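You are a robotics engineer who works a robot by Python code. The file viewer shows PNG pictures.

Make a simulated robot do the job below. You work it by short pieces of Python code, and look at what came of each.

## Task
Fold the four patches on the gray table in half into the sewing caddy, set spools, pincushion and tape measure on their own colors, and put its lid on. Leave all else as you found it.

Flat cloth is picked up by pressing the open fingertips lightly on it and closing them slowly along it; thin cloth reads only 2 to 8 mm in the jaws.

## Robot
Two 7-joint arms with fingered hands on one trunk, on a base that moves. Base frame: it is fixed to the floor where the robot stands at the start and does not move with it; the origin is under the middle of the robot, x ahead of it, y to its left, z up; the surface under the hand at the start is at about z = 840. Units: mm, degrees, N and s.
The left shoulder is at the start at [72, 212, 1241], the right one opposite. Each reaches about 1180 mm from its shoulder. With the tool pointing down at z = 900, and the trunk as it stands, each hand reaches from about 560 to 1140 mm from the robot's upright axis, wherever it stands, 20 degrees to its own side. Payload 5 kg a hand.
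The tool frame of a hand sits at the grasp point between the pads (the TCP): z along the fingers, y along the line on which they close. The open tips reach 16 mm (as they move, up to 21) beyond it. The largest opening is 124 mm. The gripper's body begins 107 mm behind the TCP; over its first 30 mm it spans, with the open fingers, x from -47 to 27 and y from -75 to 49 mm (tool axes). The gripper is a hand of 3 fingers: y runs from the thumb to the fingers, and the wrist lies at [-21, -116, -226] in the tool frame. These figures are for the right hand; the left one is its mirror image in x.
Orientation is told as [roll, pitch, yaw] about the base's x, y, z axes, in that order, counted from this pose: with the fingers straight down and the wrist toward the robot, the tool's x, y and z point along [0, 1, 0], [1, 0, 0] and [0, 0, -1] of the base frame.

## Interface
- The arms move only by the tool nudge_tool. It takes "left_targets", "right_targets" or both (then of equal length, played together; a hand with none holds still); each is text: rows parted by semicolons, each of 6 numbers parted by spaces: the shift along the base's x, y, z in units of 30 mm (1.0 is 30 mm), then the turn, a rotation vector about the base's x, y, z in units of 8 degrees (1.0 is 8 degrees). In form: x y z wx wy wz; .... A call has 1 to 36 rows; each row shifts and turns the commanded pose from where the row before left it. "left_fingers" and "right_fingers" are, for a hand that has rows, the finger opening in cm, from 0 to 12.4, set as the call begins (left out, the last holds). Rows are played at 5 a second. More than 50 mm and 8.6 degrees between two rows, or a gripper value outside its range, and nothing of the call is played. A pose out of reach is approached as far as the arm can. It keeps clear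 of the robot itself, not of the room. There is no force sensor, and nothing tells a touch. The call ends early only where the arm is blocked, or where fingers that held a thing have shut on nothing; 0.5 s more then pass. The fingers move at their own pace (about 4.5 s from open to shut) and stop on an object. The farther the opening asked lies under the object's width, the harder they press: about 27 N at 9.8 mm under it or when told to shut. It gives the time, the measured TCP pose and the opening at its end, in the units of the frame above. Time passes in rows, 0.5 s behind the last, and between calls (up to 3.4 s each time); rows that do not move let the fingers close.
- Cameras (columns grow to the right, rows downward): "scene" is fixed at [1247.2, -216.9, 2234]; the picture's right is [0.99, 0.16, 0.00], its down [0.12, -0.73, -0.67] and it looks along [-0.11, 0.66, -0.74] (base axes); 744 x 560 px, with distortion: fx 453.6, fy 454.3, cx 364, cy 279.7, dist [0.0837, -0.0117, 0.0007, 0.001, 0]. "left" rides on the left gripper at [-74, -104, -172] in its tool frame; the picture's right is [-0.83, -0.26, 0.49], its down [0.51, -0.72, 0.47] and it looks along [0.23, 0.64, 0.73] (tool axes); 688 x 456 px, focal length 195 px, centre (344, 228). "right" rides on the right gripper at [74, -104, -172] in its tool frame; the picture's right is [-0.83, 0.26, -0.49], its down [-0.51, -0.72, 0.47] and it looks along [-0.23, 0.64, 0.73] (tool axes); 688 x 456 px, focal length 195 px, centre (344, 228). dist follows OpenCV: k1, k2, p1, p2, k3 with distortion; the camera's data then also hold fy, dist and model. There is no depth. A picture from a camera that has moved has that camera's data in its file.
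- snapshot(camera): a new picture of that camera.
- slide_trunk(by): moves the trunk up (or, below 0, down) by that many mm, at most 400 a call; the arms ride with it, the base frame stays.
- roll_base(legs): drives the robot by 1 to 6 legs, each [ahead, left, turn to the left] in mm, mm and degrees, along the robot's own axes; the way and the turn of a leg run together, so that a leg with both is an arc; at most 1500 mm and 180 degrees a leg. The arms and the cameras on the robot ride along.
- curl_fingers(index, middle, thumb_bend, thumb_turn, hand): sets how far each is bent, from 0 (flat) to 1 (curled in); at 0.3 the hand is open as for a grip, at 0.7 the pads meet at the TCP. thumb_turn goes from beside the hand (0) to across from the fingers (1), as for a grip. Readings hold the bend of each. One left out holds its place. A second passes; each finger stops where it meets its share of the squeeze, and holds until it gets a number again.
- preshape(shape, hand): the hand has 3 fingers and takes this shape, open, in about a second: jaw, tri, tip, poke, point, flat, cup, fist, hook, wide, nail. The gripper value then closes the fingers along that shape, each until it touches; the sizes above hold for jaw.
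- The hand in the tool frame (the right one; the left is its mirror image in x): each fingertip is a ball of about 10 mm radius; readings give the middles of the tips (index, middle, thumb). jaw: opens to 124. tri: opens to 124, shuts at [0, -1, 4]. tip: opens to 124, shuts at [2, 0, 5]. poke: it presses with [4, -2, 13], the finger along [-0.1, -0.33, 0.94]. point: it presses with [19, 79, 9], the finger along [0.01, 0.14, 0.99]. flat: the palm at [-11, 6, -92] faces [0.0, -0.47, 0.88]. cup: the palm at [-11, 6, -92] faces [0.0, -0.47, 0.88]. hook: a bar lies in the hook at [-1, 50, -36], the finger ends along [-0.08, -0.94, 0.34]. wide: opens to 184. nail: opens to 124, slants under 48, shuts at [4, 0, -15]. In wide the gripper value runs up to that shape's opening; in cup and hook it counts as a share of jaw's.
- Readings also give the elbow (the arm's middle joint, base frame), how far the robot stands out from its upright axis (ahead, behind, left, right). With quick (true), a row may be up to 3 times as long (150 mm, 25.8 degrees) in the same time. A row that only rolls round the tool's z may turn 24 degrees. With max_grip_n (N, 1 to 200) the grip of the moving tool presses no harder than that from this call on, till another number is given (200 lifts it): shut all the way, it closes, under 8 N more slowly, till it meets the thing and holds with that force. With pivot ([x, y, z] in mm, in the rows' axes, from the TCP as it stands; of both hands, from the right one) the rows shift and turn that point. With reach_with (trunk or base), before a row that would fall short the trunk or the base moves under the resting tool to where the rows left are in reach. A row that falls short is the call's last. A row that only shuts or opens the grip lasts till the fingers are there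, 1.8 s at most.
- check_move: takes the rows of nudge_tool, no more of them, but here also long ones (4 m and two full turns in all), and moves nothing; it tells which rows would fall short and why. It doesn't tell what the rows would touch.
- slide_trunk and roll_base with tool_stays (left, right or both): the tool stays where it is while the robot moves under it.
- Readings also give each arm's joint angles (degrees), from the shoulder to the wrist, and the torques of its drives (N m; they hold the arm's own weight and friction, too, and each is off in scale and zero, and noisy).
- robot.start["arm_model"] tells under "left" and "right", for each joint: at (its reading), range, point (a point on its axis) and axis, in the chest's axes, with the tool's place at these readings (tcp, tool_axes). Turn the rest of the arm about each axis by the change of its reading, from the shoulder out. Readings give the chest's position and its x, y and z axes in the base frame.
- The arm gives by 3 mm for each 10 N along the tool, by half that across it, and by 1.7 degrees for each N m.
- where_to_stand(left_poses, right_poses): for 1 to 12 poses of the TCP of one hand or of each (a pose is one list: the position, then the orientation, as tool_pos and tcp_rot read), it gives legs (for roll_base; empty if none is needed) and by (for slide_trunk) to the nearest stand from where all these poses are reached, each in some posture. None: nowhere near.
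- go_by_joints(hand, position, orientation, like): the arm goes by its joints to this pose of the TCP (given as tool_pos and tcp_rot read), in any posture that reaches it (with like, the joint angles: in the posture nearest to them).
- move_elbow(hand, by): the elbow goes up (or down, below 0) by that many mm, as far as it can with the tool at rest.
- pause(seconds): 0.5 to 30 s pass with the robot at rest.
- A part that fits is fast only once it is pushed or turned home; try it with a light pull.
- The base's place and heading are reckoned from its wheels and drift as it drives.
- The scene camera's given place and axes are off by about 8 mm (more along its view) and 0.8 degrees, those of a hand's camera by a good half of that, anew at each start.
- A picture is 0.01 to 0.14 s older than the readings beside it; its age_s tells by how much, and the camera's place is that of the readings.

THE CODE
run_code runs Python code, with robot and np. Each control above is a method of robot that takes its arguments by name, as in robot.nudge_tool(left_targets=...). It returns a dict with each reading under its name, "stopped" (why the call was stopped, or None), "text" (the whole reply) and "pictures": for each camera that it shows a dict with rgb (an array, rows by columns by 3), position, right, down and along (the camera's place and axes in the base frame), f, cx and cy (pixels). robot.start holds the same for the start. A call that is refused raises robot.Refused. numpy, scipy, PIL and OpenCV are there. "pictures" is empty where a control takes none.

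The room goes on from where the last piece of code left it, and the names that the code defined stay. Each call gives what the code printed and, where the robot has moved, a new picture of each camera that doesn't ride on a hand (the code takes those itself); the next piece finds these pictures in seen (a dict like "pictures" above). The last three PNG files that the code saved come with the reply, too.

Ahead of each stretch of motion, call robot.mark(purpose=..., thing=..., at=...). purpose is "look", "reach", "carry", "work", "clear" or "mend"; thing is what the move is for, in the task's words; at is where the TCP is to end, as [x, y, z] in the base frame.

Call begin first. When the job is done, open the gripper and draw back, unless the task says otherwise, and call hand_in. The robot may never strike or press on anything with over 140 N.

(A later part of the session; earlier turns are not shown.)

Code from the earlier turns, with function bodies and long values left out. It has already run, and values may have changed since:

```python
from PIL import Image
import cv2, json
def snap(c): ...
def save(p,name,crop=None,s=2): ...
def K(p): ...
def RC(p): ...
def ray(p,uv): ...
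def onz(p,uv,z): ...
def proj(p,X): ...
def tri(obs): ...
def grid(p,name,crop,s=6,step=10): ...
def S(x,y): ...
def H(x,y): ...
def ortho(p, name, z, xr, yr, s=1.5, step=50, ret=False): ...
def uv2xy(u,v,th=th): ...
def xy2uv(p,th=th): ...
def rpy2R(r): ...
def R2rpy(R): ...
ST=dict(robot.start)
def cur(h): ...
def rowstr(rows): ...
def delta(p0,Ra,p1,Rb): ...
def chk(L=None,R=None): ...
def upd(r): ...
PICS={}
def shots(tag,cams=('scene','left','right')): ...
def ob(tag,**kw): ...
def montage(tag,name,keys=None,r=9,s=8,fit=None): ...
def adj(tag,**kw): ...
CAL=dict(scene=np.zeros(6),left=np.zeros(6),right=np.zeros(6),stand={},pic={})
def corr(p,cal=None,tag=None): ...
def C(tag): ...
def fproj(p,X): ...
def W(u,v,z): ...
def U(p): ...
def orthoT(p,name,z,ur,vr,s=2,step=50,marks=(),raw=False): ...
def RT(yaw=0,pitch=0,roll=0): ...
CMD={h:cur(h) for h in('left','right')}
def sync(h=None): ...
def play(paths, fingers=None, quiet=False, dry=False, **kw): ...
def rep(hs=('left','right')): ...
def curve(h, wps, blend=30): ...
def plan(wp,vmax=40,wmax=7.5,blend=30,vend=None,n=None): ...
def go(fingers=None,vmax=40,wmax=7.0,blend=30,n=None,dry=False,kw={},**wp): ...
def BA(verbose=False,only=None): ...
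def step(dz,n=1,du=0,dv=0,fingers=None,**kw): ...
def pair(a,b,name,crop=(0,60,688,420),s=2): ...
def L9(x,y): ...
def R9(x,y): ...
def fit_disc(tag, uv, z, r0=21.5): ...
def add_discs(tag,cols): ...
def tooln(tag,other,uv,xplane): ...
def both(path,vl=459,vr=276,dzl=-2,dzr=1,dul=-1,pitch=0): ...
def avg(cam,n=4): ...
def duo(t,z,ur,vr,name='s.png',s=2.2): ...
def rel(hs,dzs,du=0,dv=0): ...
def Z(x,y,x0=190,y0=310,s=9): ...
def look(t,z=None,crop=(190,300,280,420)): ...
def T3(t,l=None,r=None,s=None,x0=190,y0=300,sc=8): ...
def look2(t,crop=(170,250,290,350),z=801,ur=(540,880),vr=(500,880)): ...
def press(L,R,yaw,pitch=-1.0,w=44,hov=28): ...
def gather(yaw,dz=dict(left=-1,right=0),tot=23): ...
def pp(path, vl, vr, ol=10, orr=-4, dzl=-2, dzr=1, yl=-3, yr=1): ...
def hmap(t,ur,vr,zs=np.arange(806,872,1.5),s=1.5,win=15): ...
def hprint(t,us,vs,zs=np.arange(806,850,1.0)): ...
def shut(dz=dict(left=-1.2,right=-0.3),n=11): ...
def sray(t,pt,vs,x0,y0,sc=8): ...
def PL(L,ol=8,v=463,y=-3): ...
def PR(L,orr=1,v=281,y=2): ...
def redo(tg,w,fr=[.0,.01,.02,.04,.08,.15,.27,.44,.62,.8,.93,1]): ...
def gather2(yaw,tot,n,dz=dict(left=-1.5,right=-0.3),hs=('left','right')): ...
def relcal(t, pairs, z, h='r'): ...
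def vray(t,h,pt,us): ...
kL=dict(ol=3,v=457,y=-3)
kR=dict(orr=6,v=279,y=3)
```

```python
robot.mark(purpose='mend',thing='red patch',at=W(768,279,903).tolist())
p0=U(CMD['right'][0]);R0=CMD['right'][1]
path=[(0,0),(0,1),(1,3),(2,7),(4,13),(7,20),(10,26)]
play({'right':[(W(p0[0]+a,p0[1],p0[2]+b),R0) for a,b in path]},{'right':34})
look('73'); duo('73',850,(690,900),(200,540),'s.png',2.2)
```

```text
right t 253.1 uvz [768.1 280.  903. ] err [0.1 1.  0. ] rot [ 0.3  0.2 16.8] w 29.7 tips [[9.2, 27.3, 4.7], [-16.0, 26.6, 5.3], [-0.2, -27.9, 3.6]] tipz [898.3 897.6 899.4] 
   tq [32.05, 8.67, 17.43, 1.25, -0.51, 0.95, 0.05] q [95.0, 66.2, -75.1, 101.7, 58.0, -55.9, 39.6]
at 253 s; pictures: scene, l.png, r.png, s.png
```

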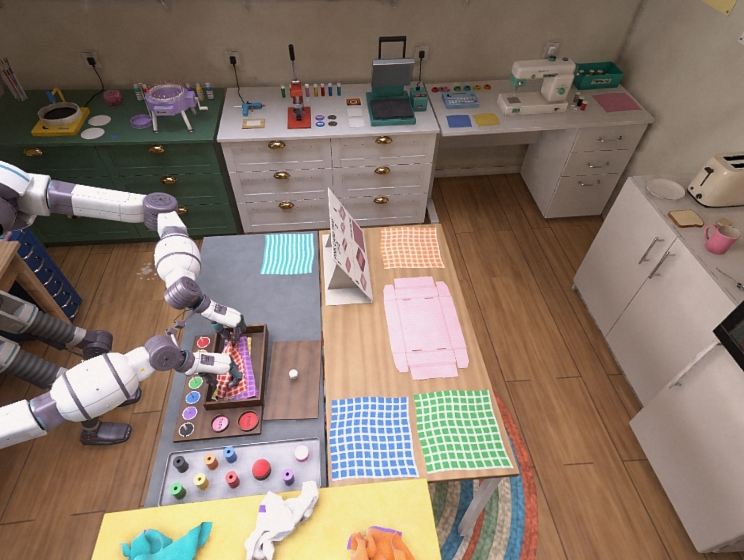

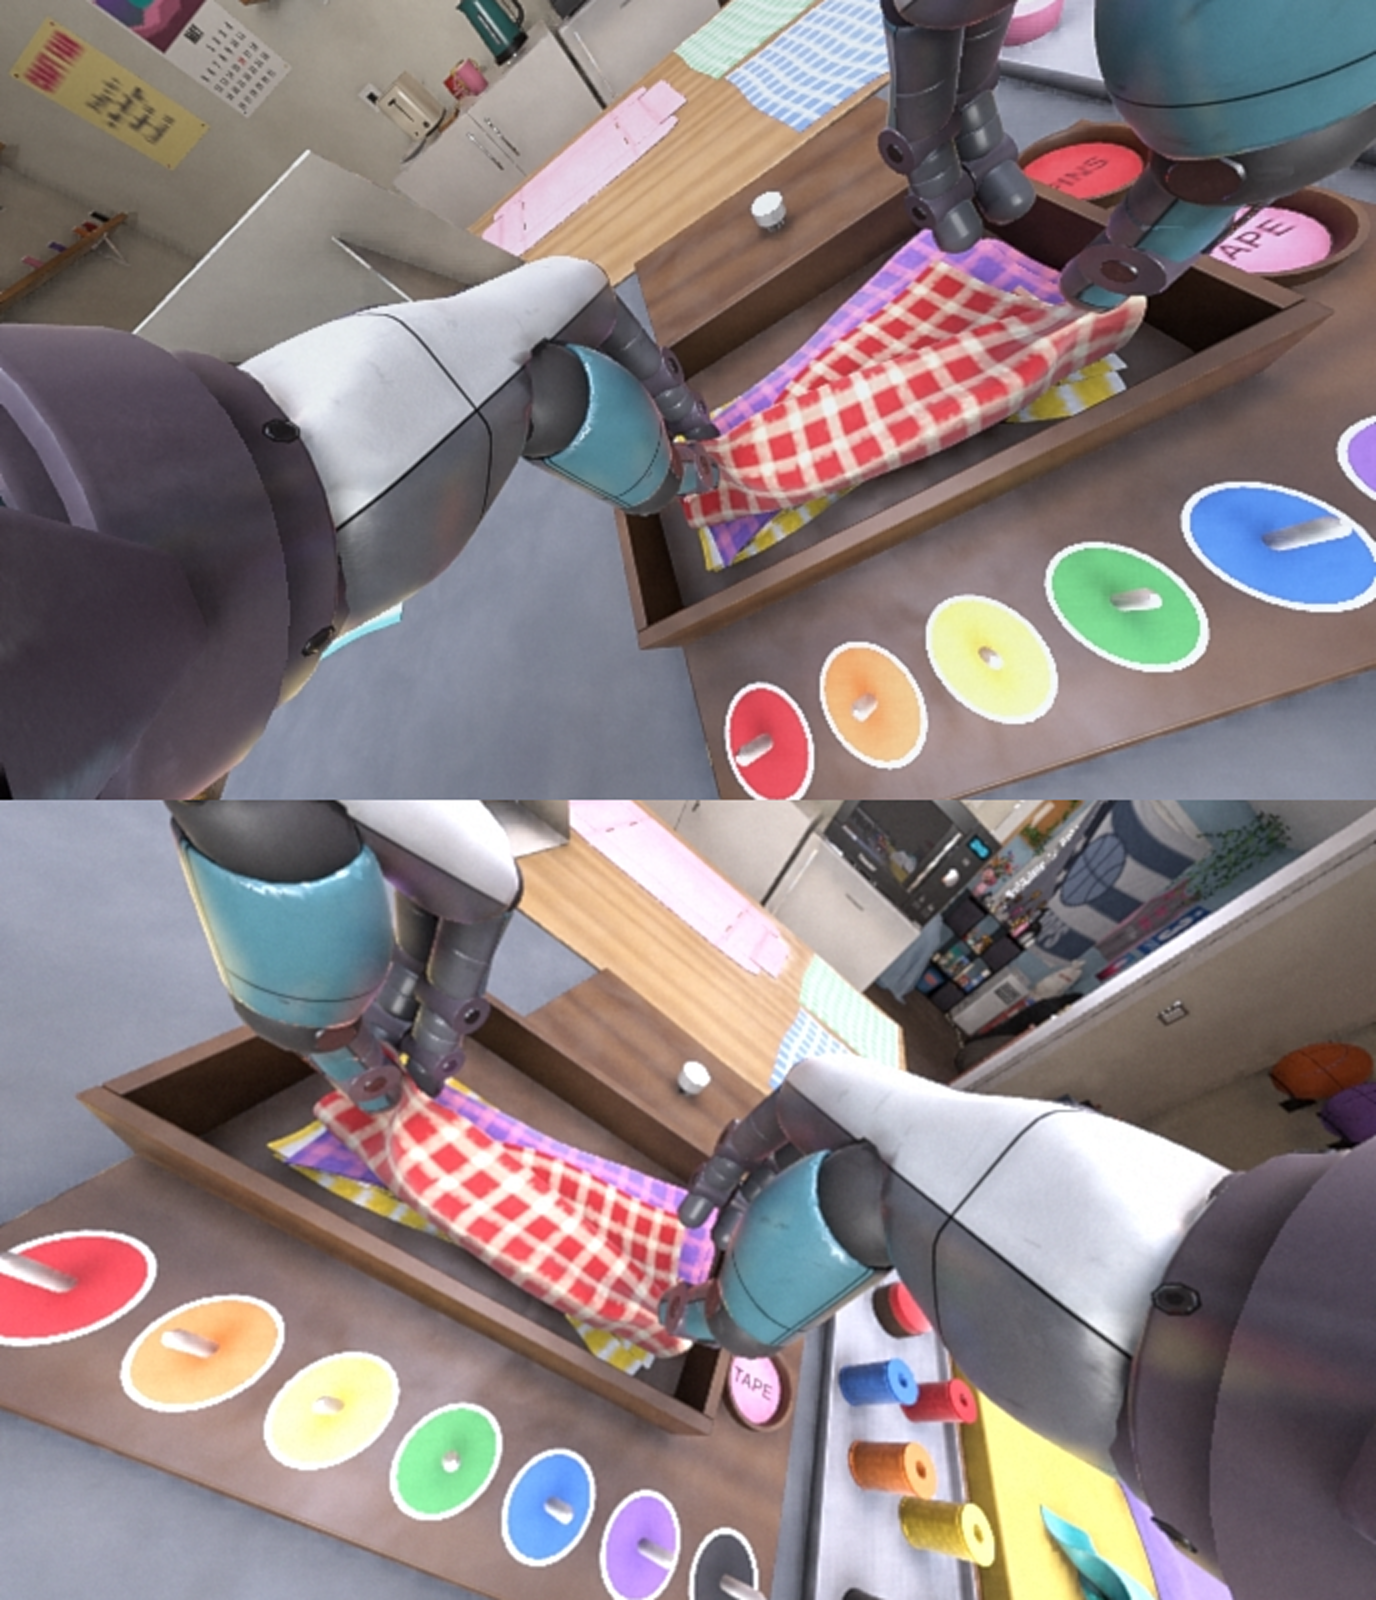

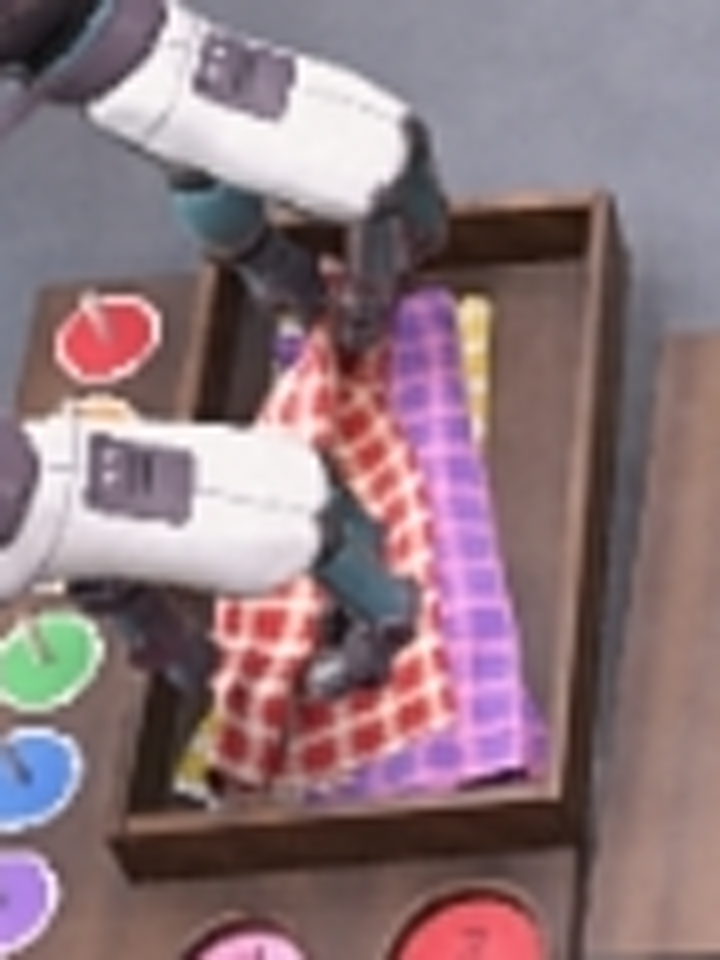

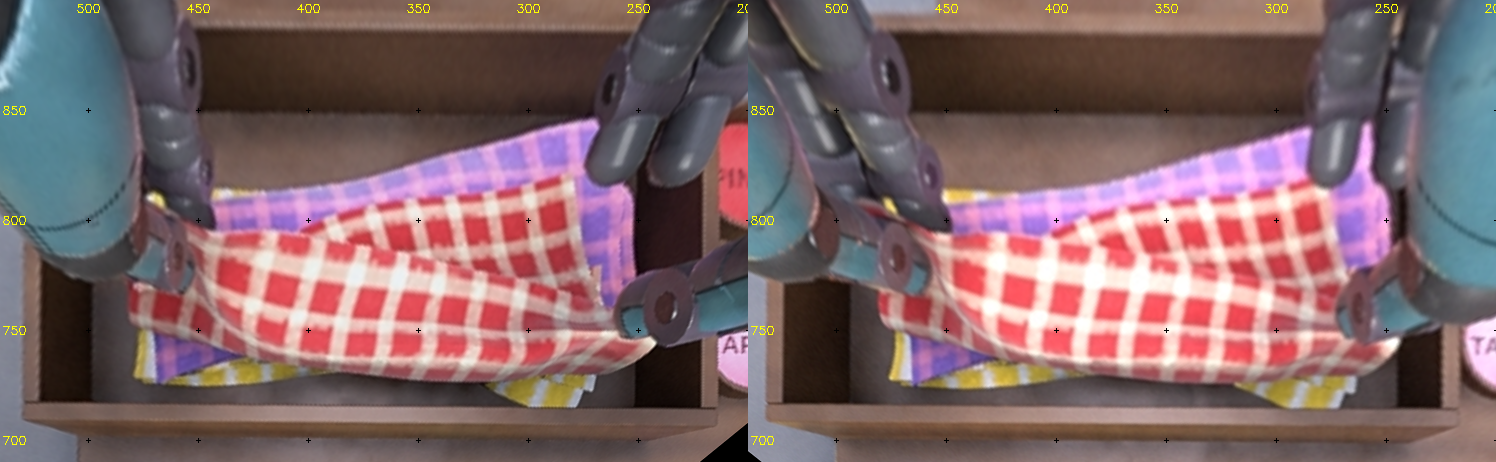

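```python
R0=np.array([[0,1,0],[1,0,0],[0,0,-1]],float).T
rep()
look('73')
a=orthoT(C('73l'),None,858,(715,850),(220,340),6,step=20);b=orthoT(C('73r'),None,858,(715,850),(220,340),6,step=20)
Image.fromarray(np.hstack([a,b])).save('s.png')
save(avg('left',4),'l.png',(440,150,600,260),9)
save(avg('scene',4),'r.png',(205,345,265,410),16)
hprint('73',[740,748,756,764,772,780,790,800,810],[440,420,400,380,360,340,320,300,285],np.arange(826,885,1.0))
```

```text
left t 253.1 uvz [778.  455.  878.5] err [ 1.  -1.   0.5] rot [ 0.   0.  -0.2] w 0.0 tips [[-10.2, 6.5, 6.5], [15.6, 0.3, 3.5], [-1.2, -11.9, 5.2]] tipz [872.  875.  873.3] 
   tq [46.75, -5.05, 12.61, 6.55, -0.91, -0.02, 0.14] q [100.1, 7.2, -84.1, 83.7, 37.2, -80.6, 74.4]
right t 253.1 uvz [768.1 280.  903. ] err [0.1 1.  0. ] rot [ 0.2  0.3 -0. ] w 29.7 tips [[9.2, 27.3, 4.7], [-16.0, 26.6, 5.3], [-0.2, -27.9, 3.6]] tipz [898.3 897.5 899.5] 
   tq [32.05, 8.67, 17.43, 1.25, -0.51, 0.95, 0.05] q [95.0, 66.2, -75.1, 101.7, 58.0, -55.9, 39.6]
       440  420  400  380  360  340  320  300  285
 740:  826  826  864  863  863  861  860  859  860
 748:  855  868  867  863  861  858  856  856  859
 756:  858  874  869  863  860  856  855  853  857
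 764:  884  877  872  866  862  857  858  853  851
 772:  884  884  875  870  864  857  851  848    .
 780:  880  884    .    .    .    .    .    .  836
 790:  871  882  884  856    .  845  836  832  832
 800:    .  867  870  841  842  840  835  834  831
 810:    .  880  884  884  838  842  837  837  834
at 253 s; pictures: s.png, l.png, r.png
```

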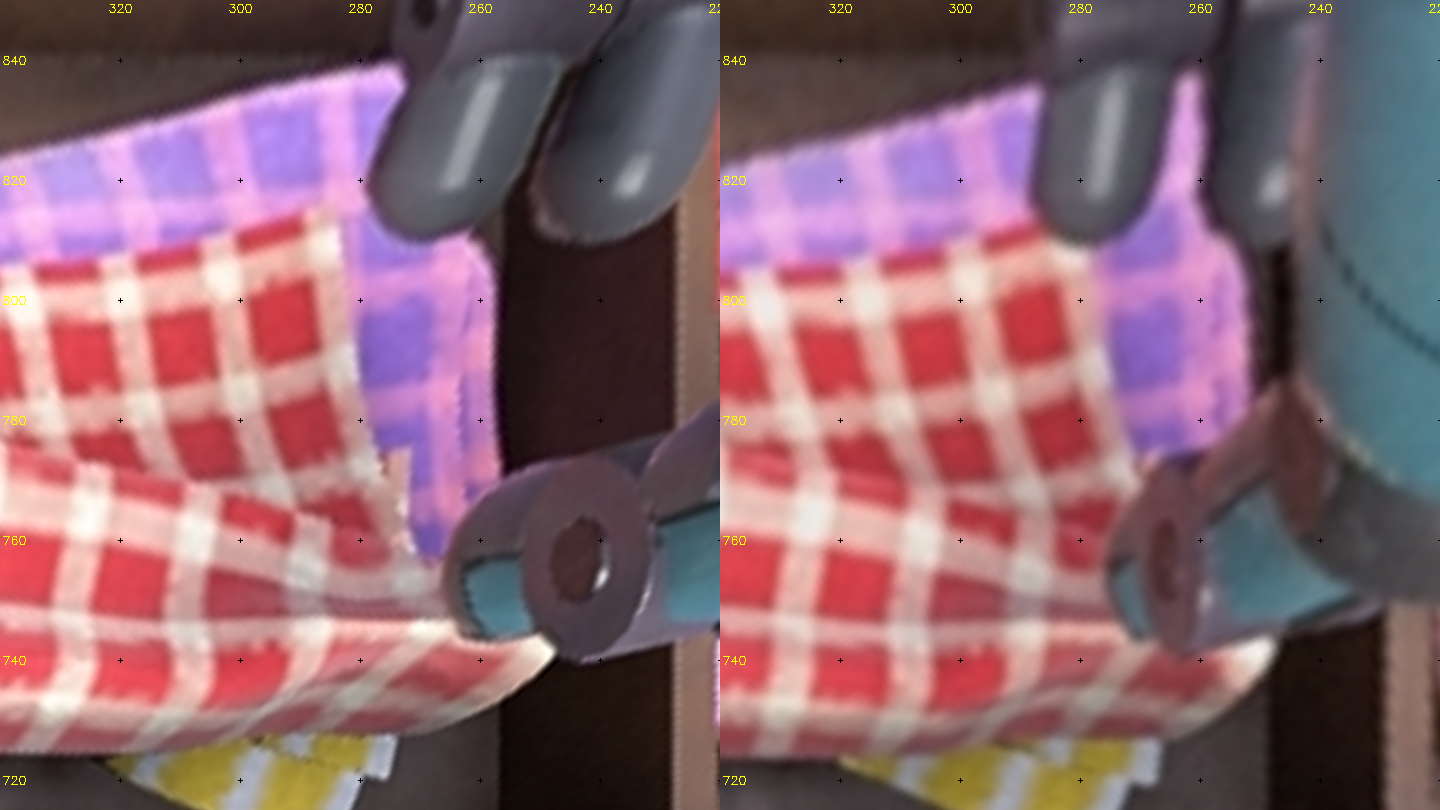

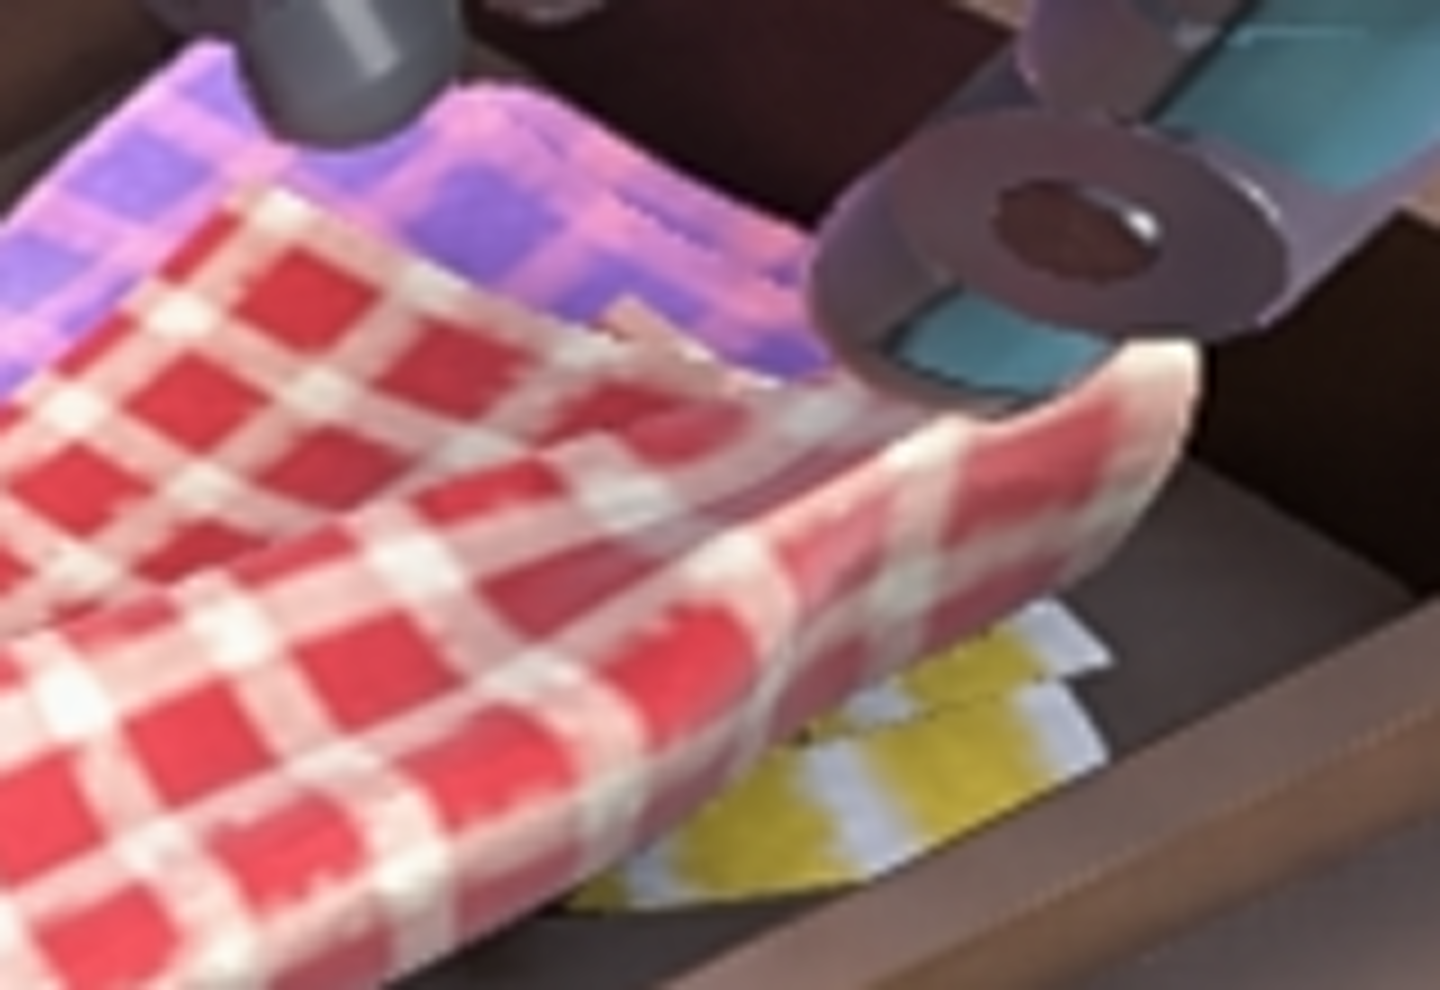

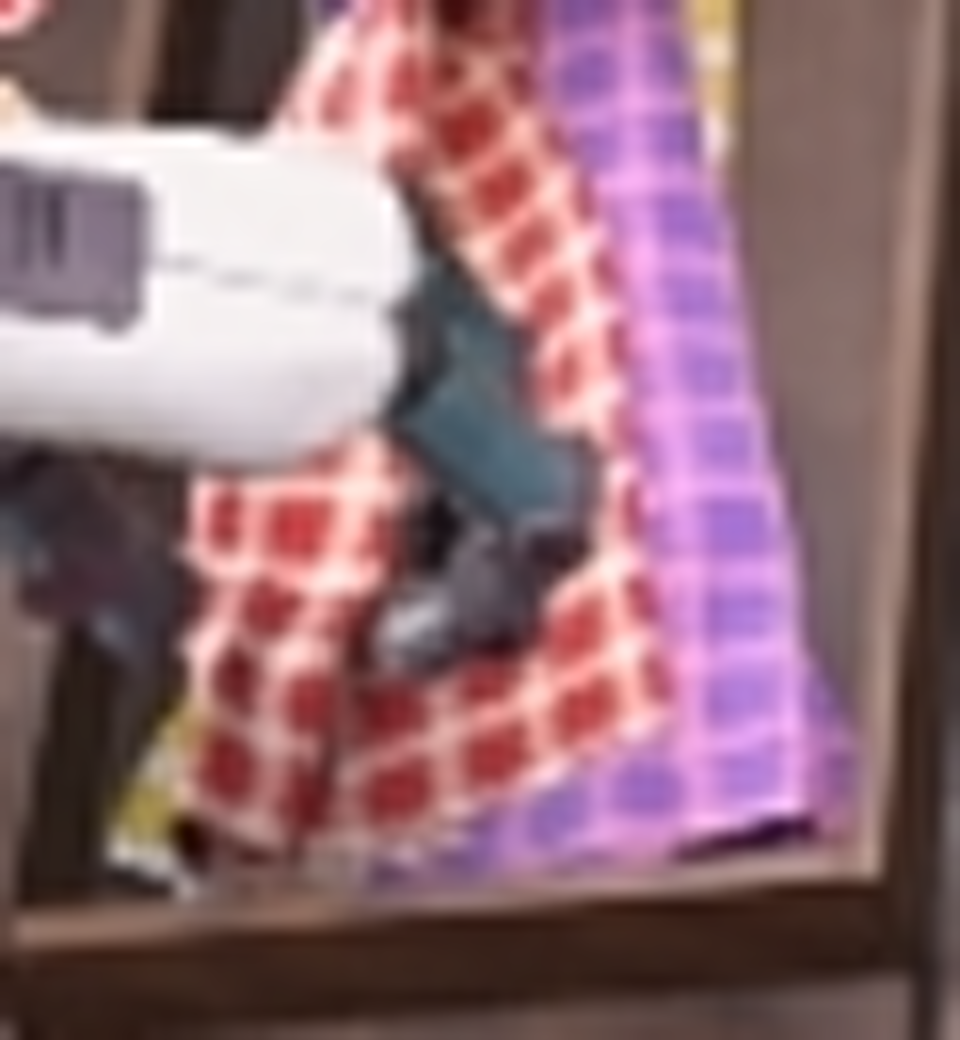

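```python
for k,p in PICS.items():
    if k[-1]=='l' and 'tp' in p and k[:-1].isdigit() and int(k[:-1])>=50:
        q=PICS.get(k[:-1]+'r')
        print(k,np.round(U(p['tp'])),np.round(U(q['tp'])) if q is not None else None)
```

```text
50l [741. 462. 939.] [713. 280. 955.]
51l [804. 462. 858.] [802. 279. 861.]
52l [813. 460. 859.] [839. 280. 863.]
53l [835. 460. 919.] [847. 280. 922.]
54l [ 712. 1035.  845.] [711. 848. 848.]
55l [ 711. 1037.  812.] [708. 853. 820.]
56l [ 713. 1038.  838.] [712. 851. 844.]
57l [ 718. 1036.  814.] [727. 852. 820.]
58l [ 743. 1036.  812.] [753. 853. 819.]
59l [ 742. 1038.  839.] [751. 854. 846.]
60l [ 742. 1038.  840.] [743. 858. 820.]
61l [ 742. 1038.  840.] [743. 857. 823.]
62l [ 750. 1033.  947.] [742. 850. 950.]
63l [884. 462. 991.] [876. 283. 961.]
64l [841. 462. 938.] [808. 282. 923.]
65l [818. 460. 883.] [796. 280. 875.]
66l [809. 460. 902.] [796. 281. 875.]
67l [797. 459. 858.] [796. 280. 876.]
68l [802. 459. 856.] [796. 280. 875.]
69l [748. 460. 981.] [751. 280. 982.]
70l [774. 456. 927.] [783. 279. 906.]
71l [778. 455. 878.] [758. 280. 877.]
72l [778. 455. 878.] [758. 280. 877.]
73l [778. 455. 878.] [768. 280. 903.]
at 253 s; pictures: none, as the robot has not moved
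```

```python
for t in ['53','54','62','69','70']:
    for h in 'lr': CAL['pic'].setdefault(t+h,CAL['pic']['9'+h])
duo('54',800,(580,860),(780,1100),'s.png',2.2)
pair('69l','69r','l.png',crop=(0,40,688,440))
pair('62l','62r','r.png',crop=(0,40,688,440))
```

```text
at 253 s; pictures: s.png, l.png, r.png
```

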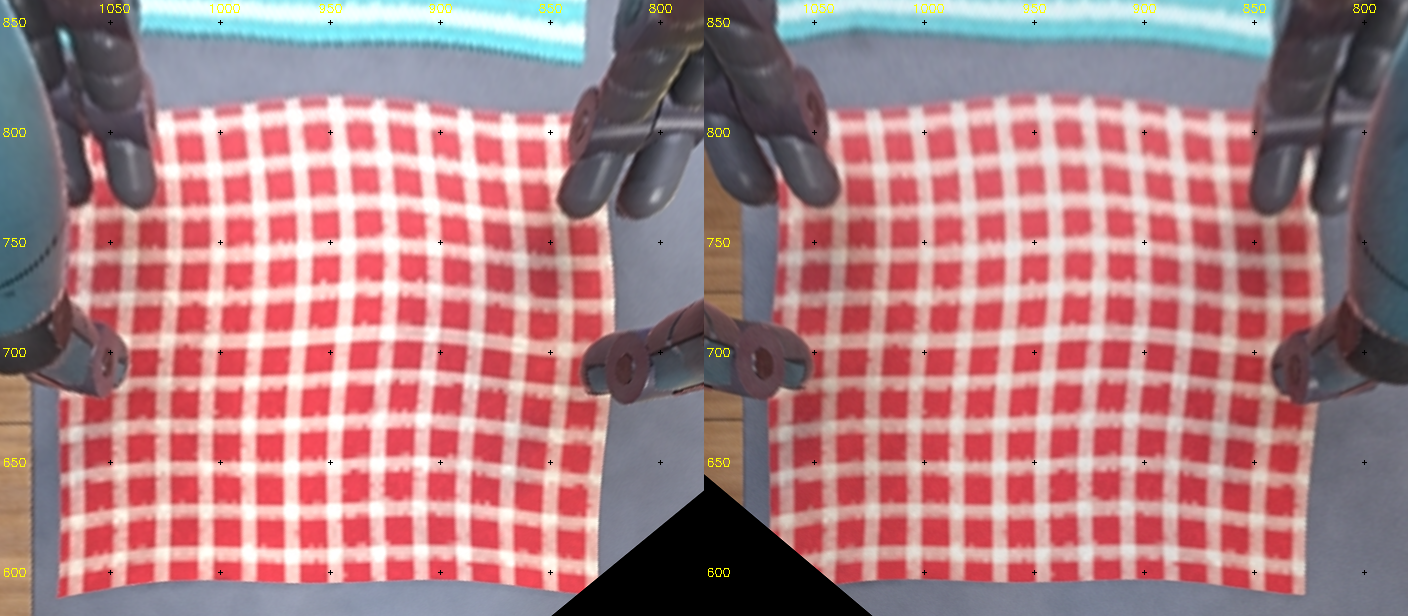

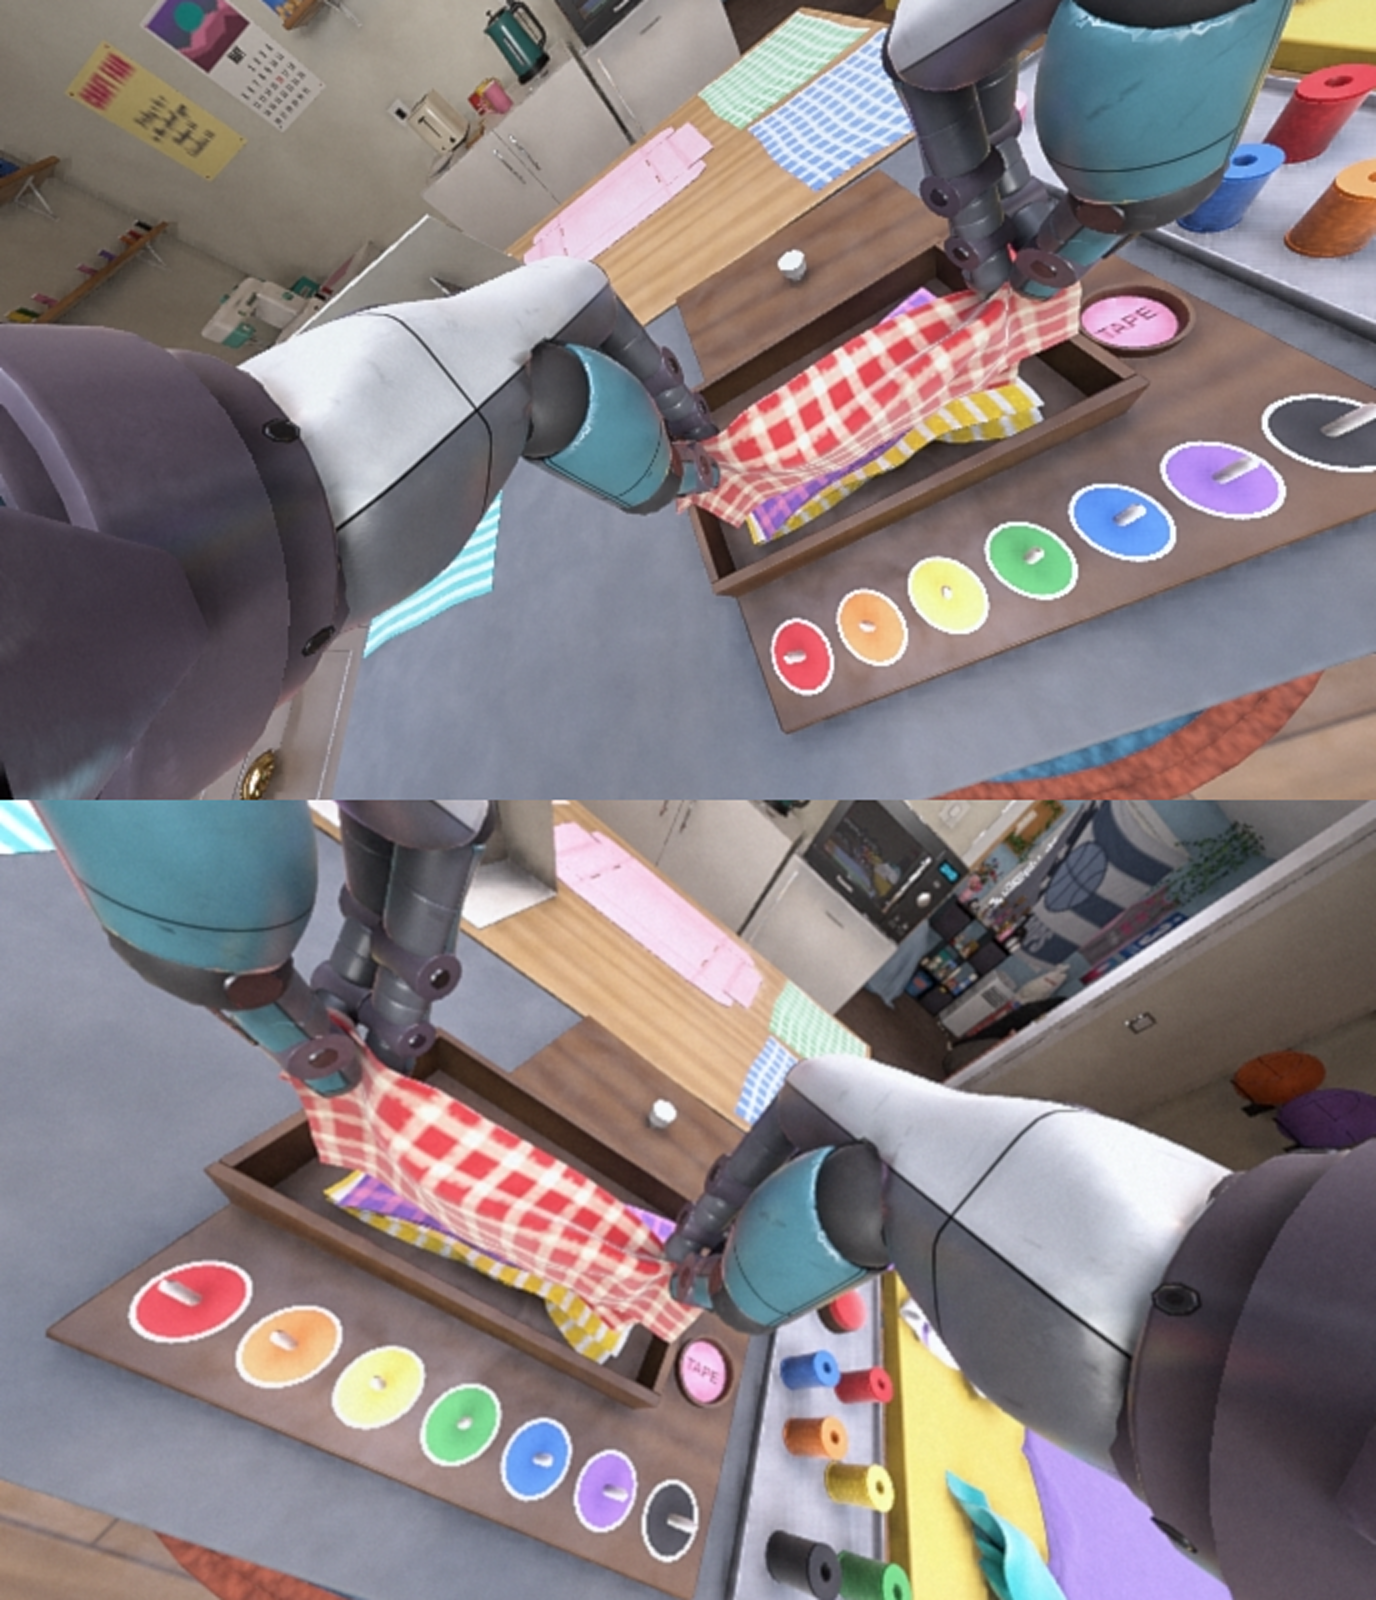

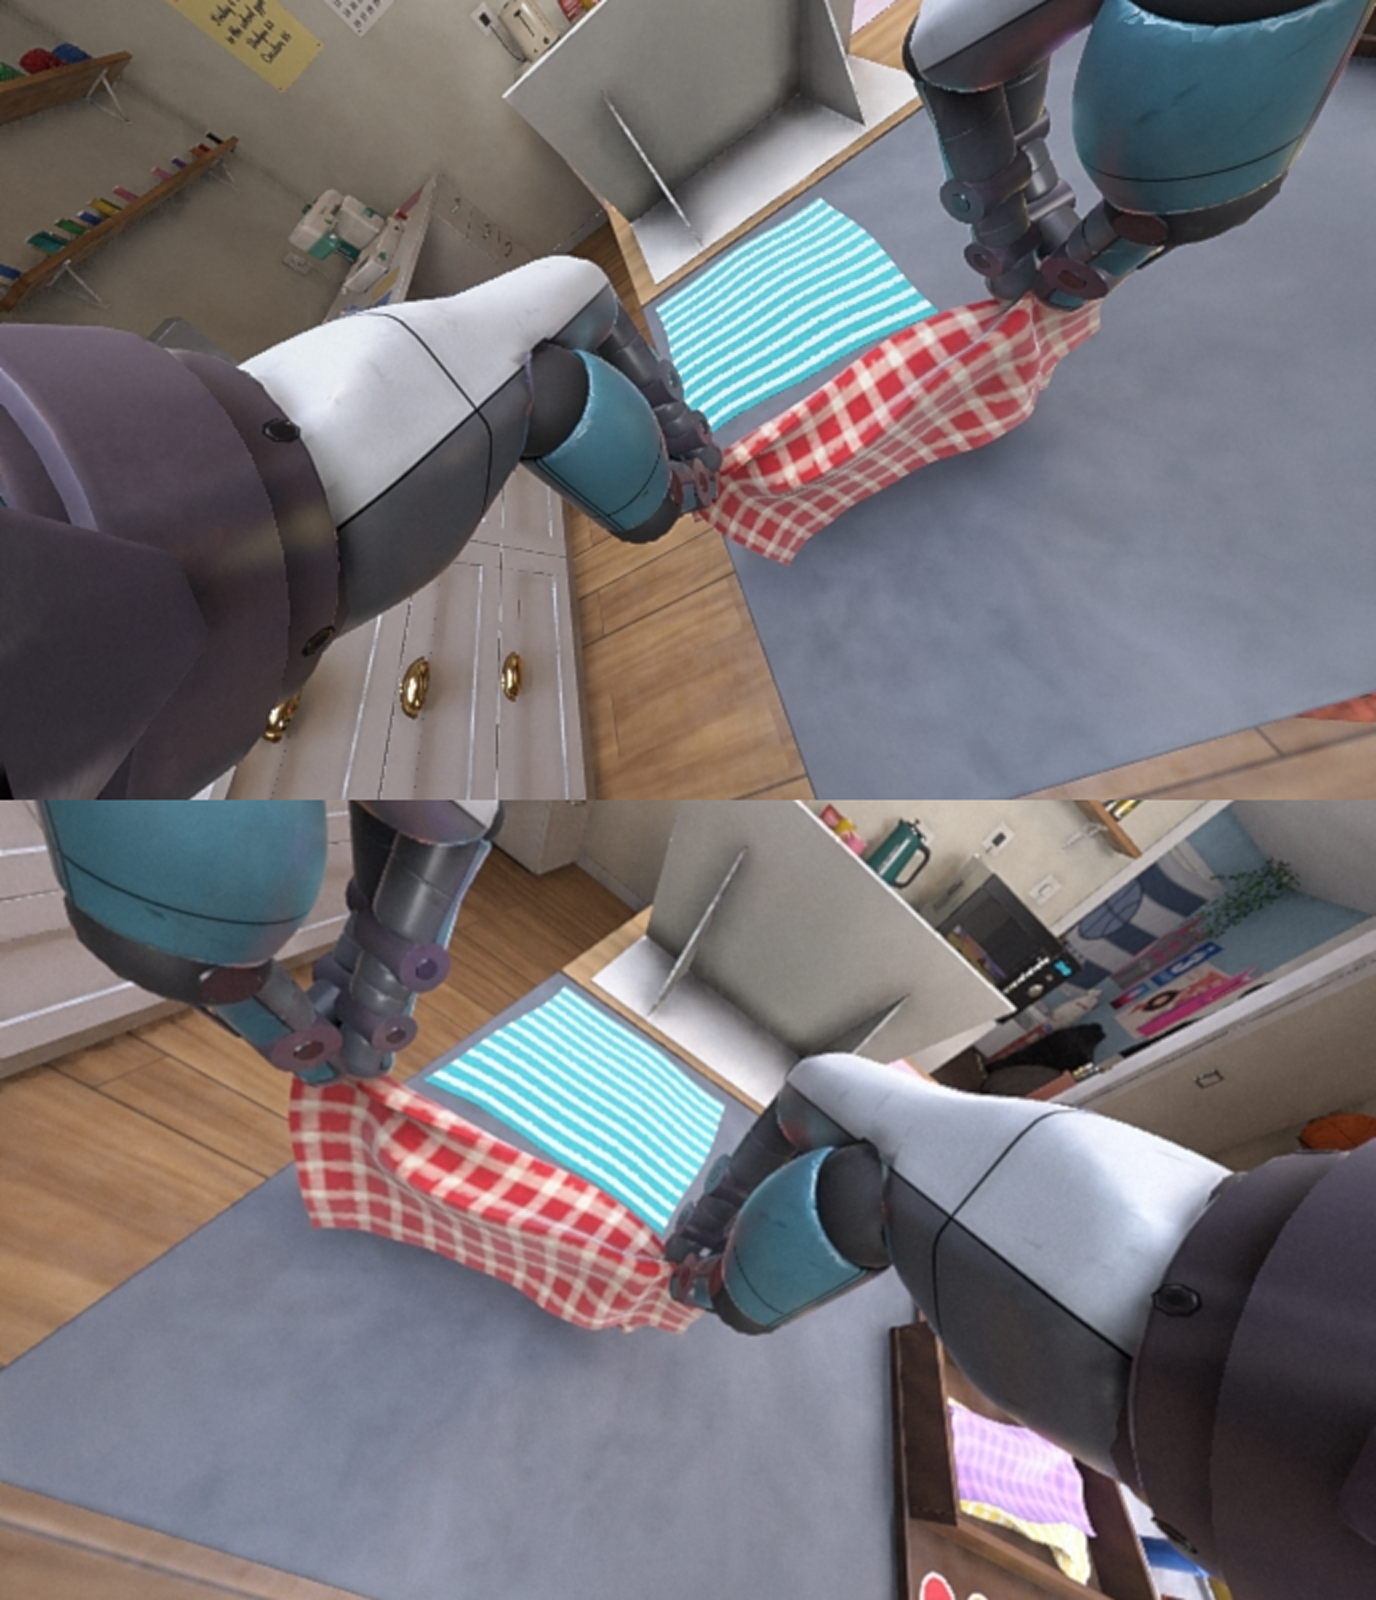

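```python
save(avg('right',4),'r.png',(260,220,380,330),11)
save(avg('left',4),'l.png',(440,150,600,260),9)
for nm,l in dict(corner=(270,190),F2=(430,280),F3=(590,345),Ncorner=(630,298),A1=(820,415),A2=(620,500),A3=(415,570),crest2=(600,440),crest3=(400,520)).items():
    print(nm,[np.round(U(onz(C('73l'),Z(*l,440,150,9),z))).tolist() for z in (830,840,850)])
```

```text
corner [[833.0, 270.0, 830.0], [826.0, 275.0, 840.0], [818.0, 280.0, 850.0]]
F2 [[807.0, 267.0, 830.0], [801.0, 273.0, 840.0], [795.0, 278.0, 850.0]]
F3 [[787.0, 263.0, 830.0], [782.0, 268.0, 840.0], [777.0, 274.0, 850.0]]
Ncorner [[790.0, 255.0, 830.0], [784.0, 261.0, 840.0], [779.0, 267.0, 850.0]]
A1 [[765.0, 255.0, 830.0], [761.0, 261.0, 840.0], [756.0, 267.0, 850.0]]
A2 [[768.0, 275.0, 830.0], [763.0, 280.0, 840.0], [759.0, 285.0, 850.0]]
A3 [[773.0, 296.0, 830.0], [768.0, 300.0, 840.0], [764.0, 305.0, 850.0]]
crest2 [[776.0, 271.0, 830.0], [771.0, 276.0, 840.0], [766.0, 282.0, 850.0]]
crest3 [[780.0, 293.0, 830.0], [775.0, 297.0, 840.0], [770.0, 302.0, 850.0]]
at 253 s; pictures: r.png, l.png
```

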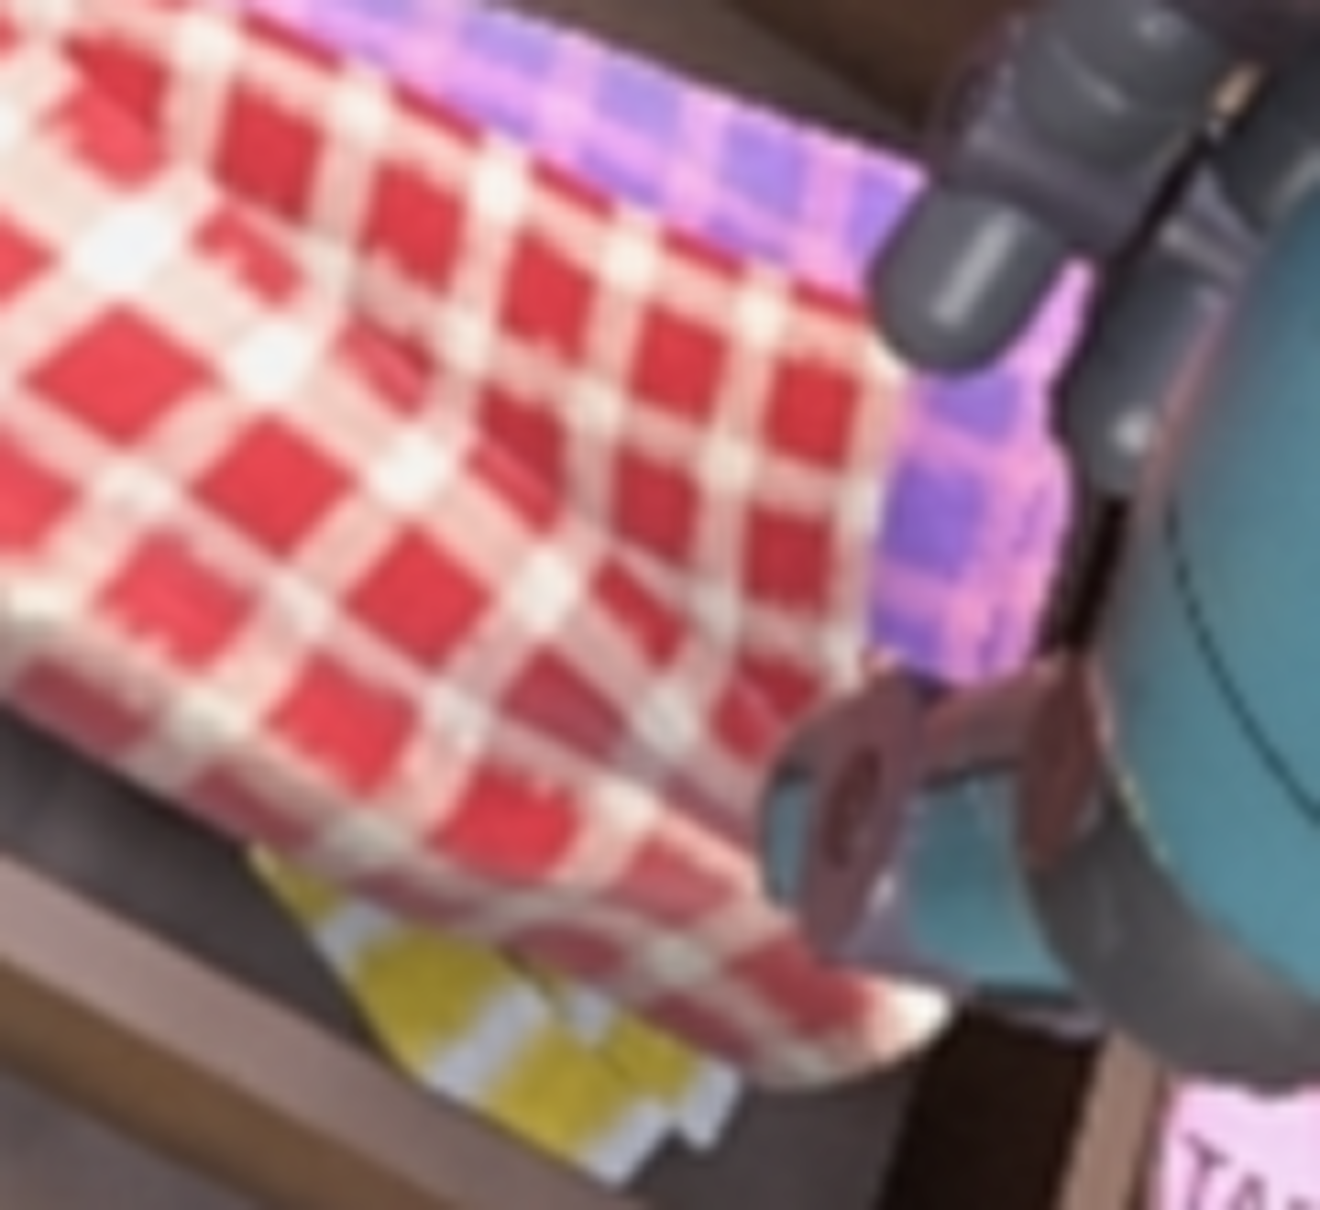

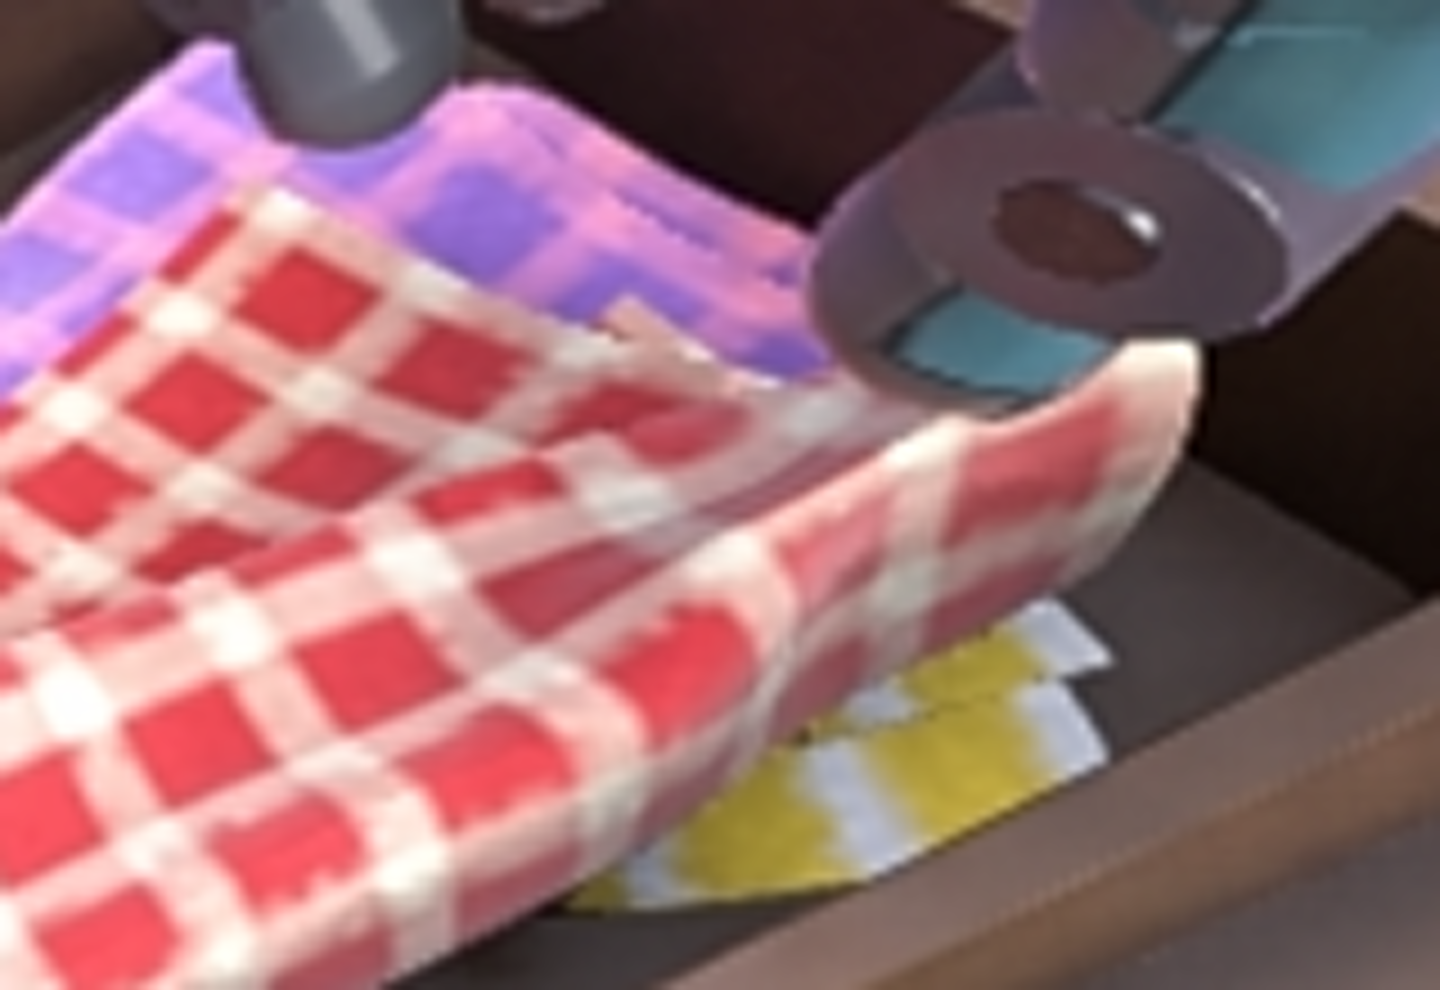

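```python
pp_,RR=cur('right');tips=pp_+np.array(ST['right_fingertips'])@RR.T
print([U(t) for t in tips])
ims=[]
for h,crop in (('l',(440,80,600,220)),('r',(300,200,420,305))):
    im=np.array(Image.fromarray(PICS['73'+h]['rgb']).crop(crop).resize((960,840),Image.BICUBIC));sc=960/(crop[2]-crop[0])
    c=C('73'+h)
    for t in tips:
        uv=np.array(proj(c,t)).ravel();d=(t-c['position'])@c['along']
        cv2.circle(im,(int((uv[0]-crop[0]+.5)*sc),int((uv[1]-crop[1]+.5)*sc)),int(10*c['f']/d*sc),(0,255,0),1)
    ims.append(im)
Image.fromarray(np.hstack(ims)).save('s.png')
print(CAL['pic']['9l'],CAL['pic']['9r'])
```

```text
[array([794.8, 290.6, 898.3]), array([795.4, 265.4, 897.5]), array([740.2, 278.3, 899.5])]
[ 1.6  0.4  2.  -0.1 -0.1 -0. ] [-0.3 -0.3 -0.7  0.1  0.  -0.2]
at 253 s; pictures: s.png
```

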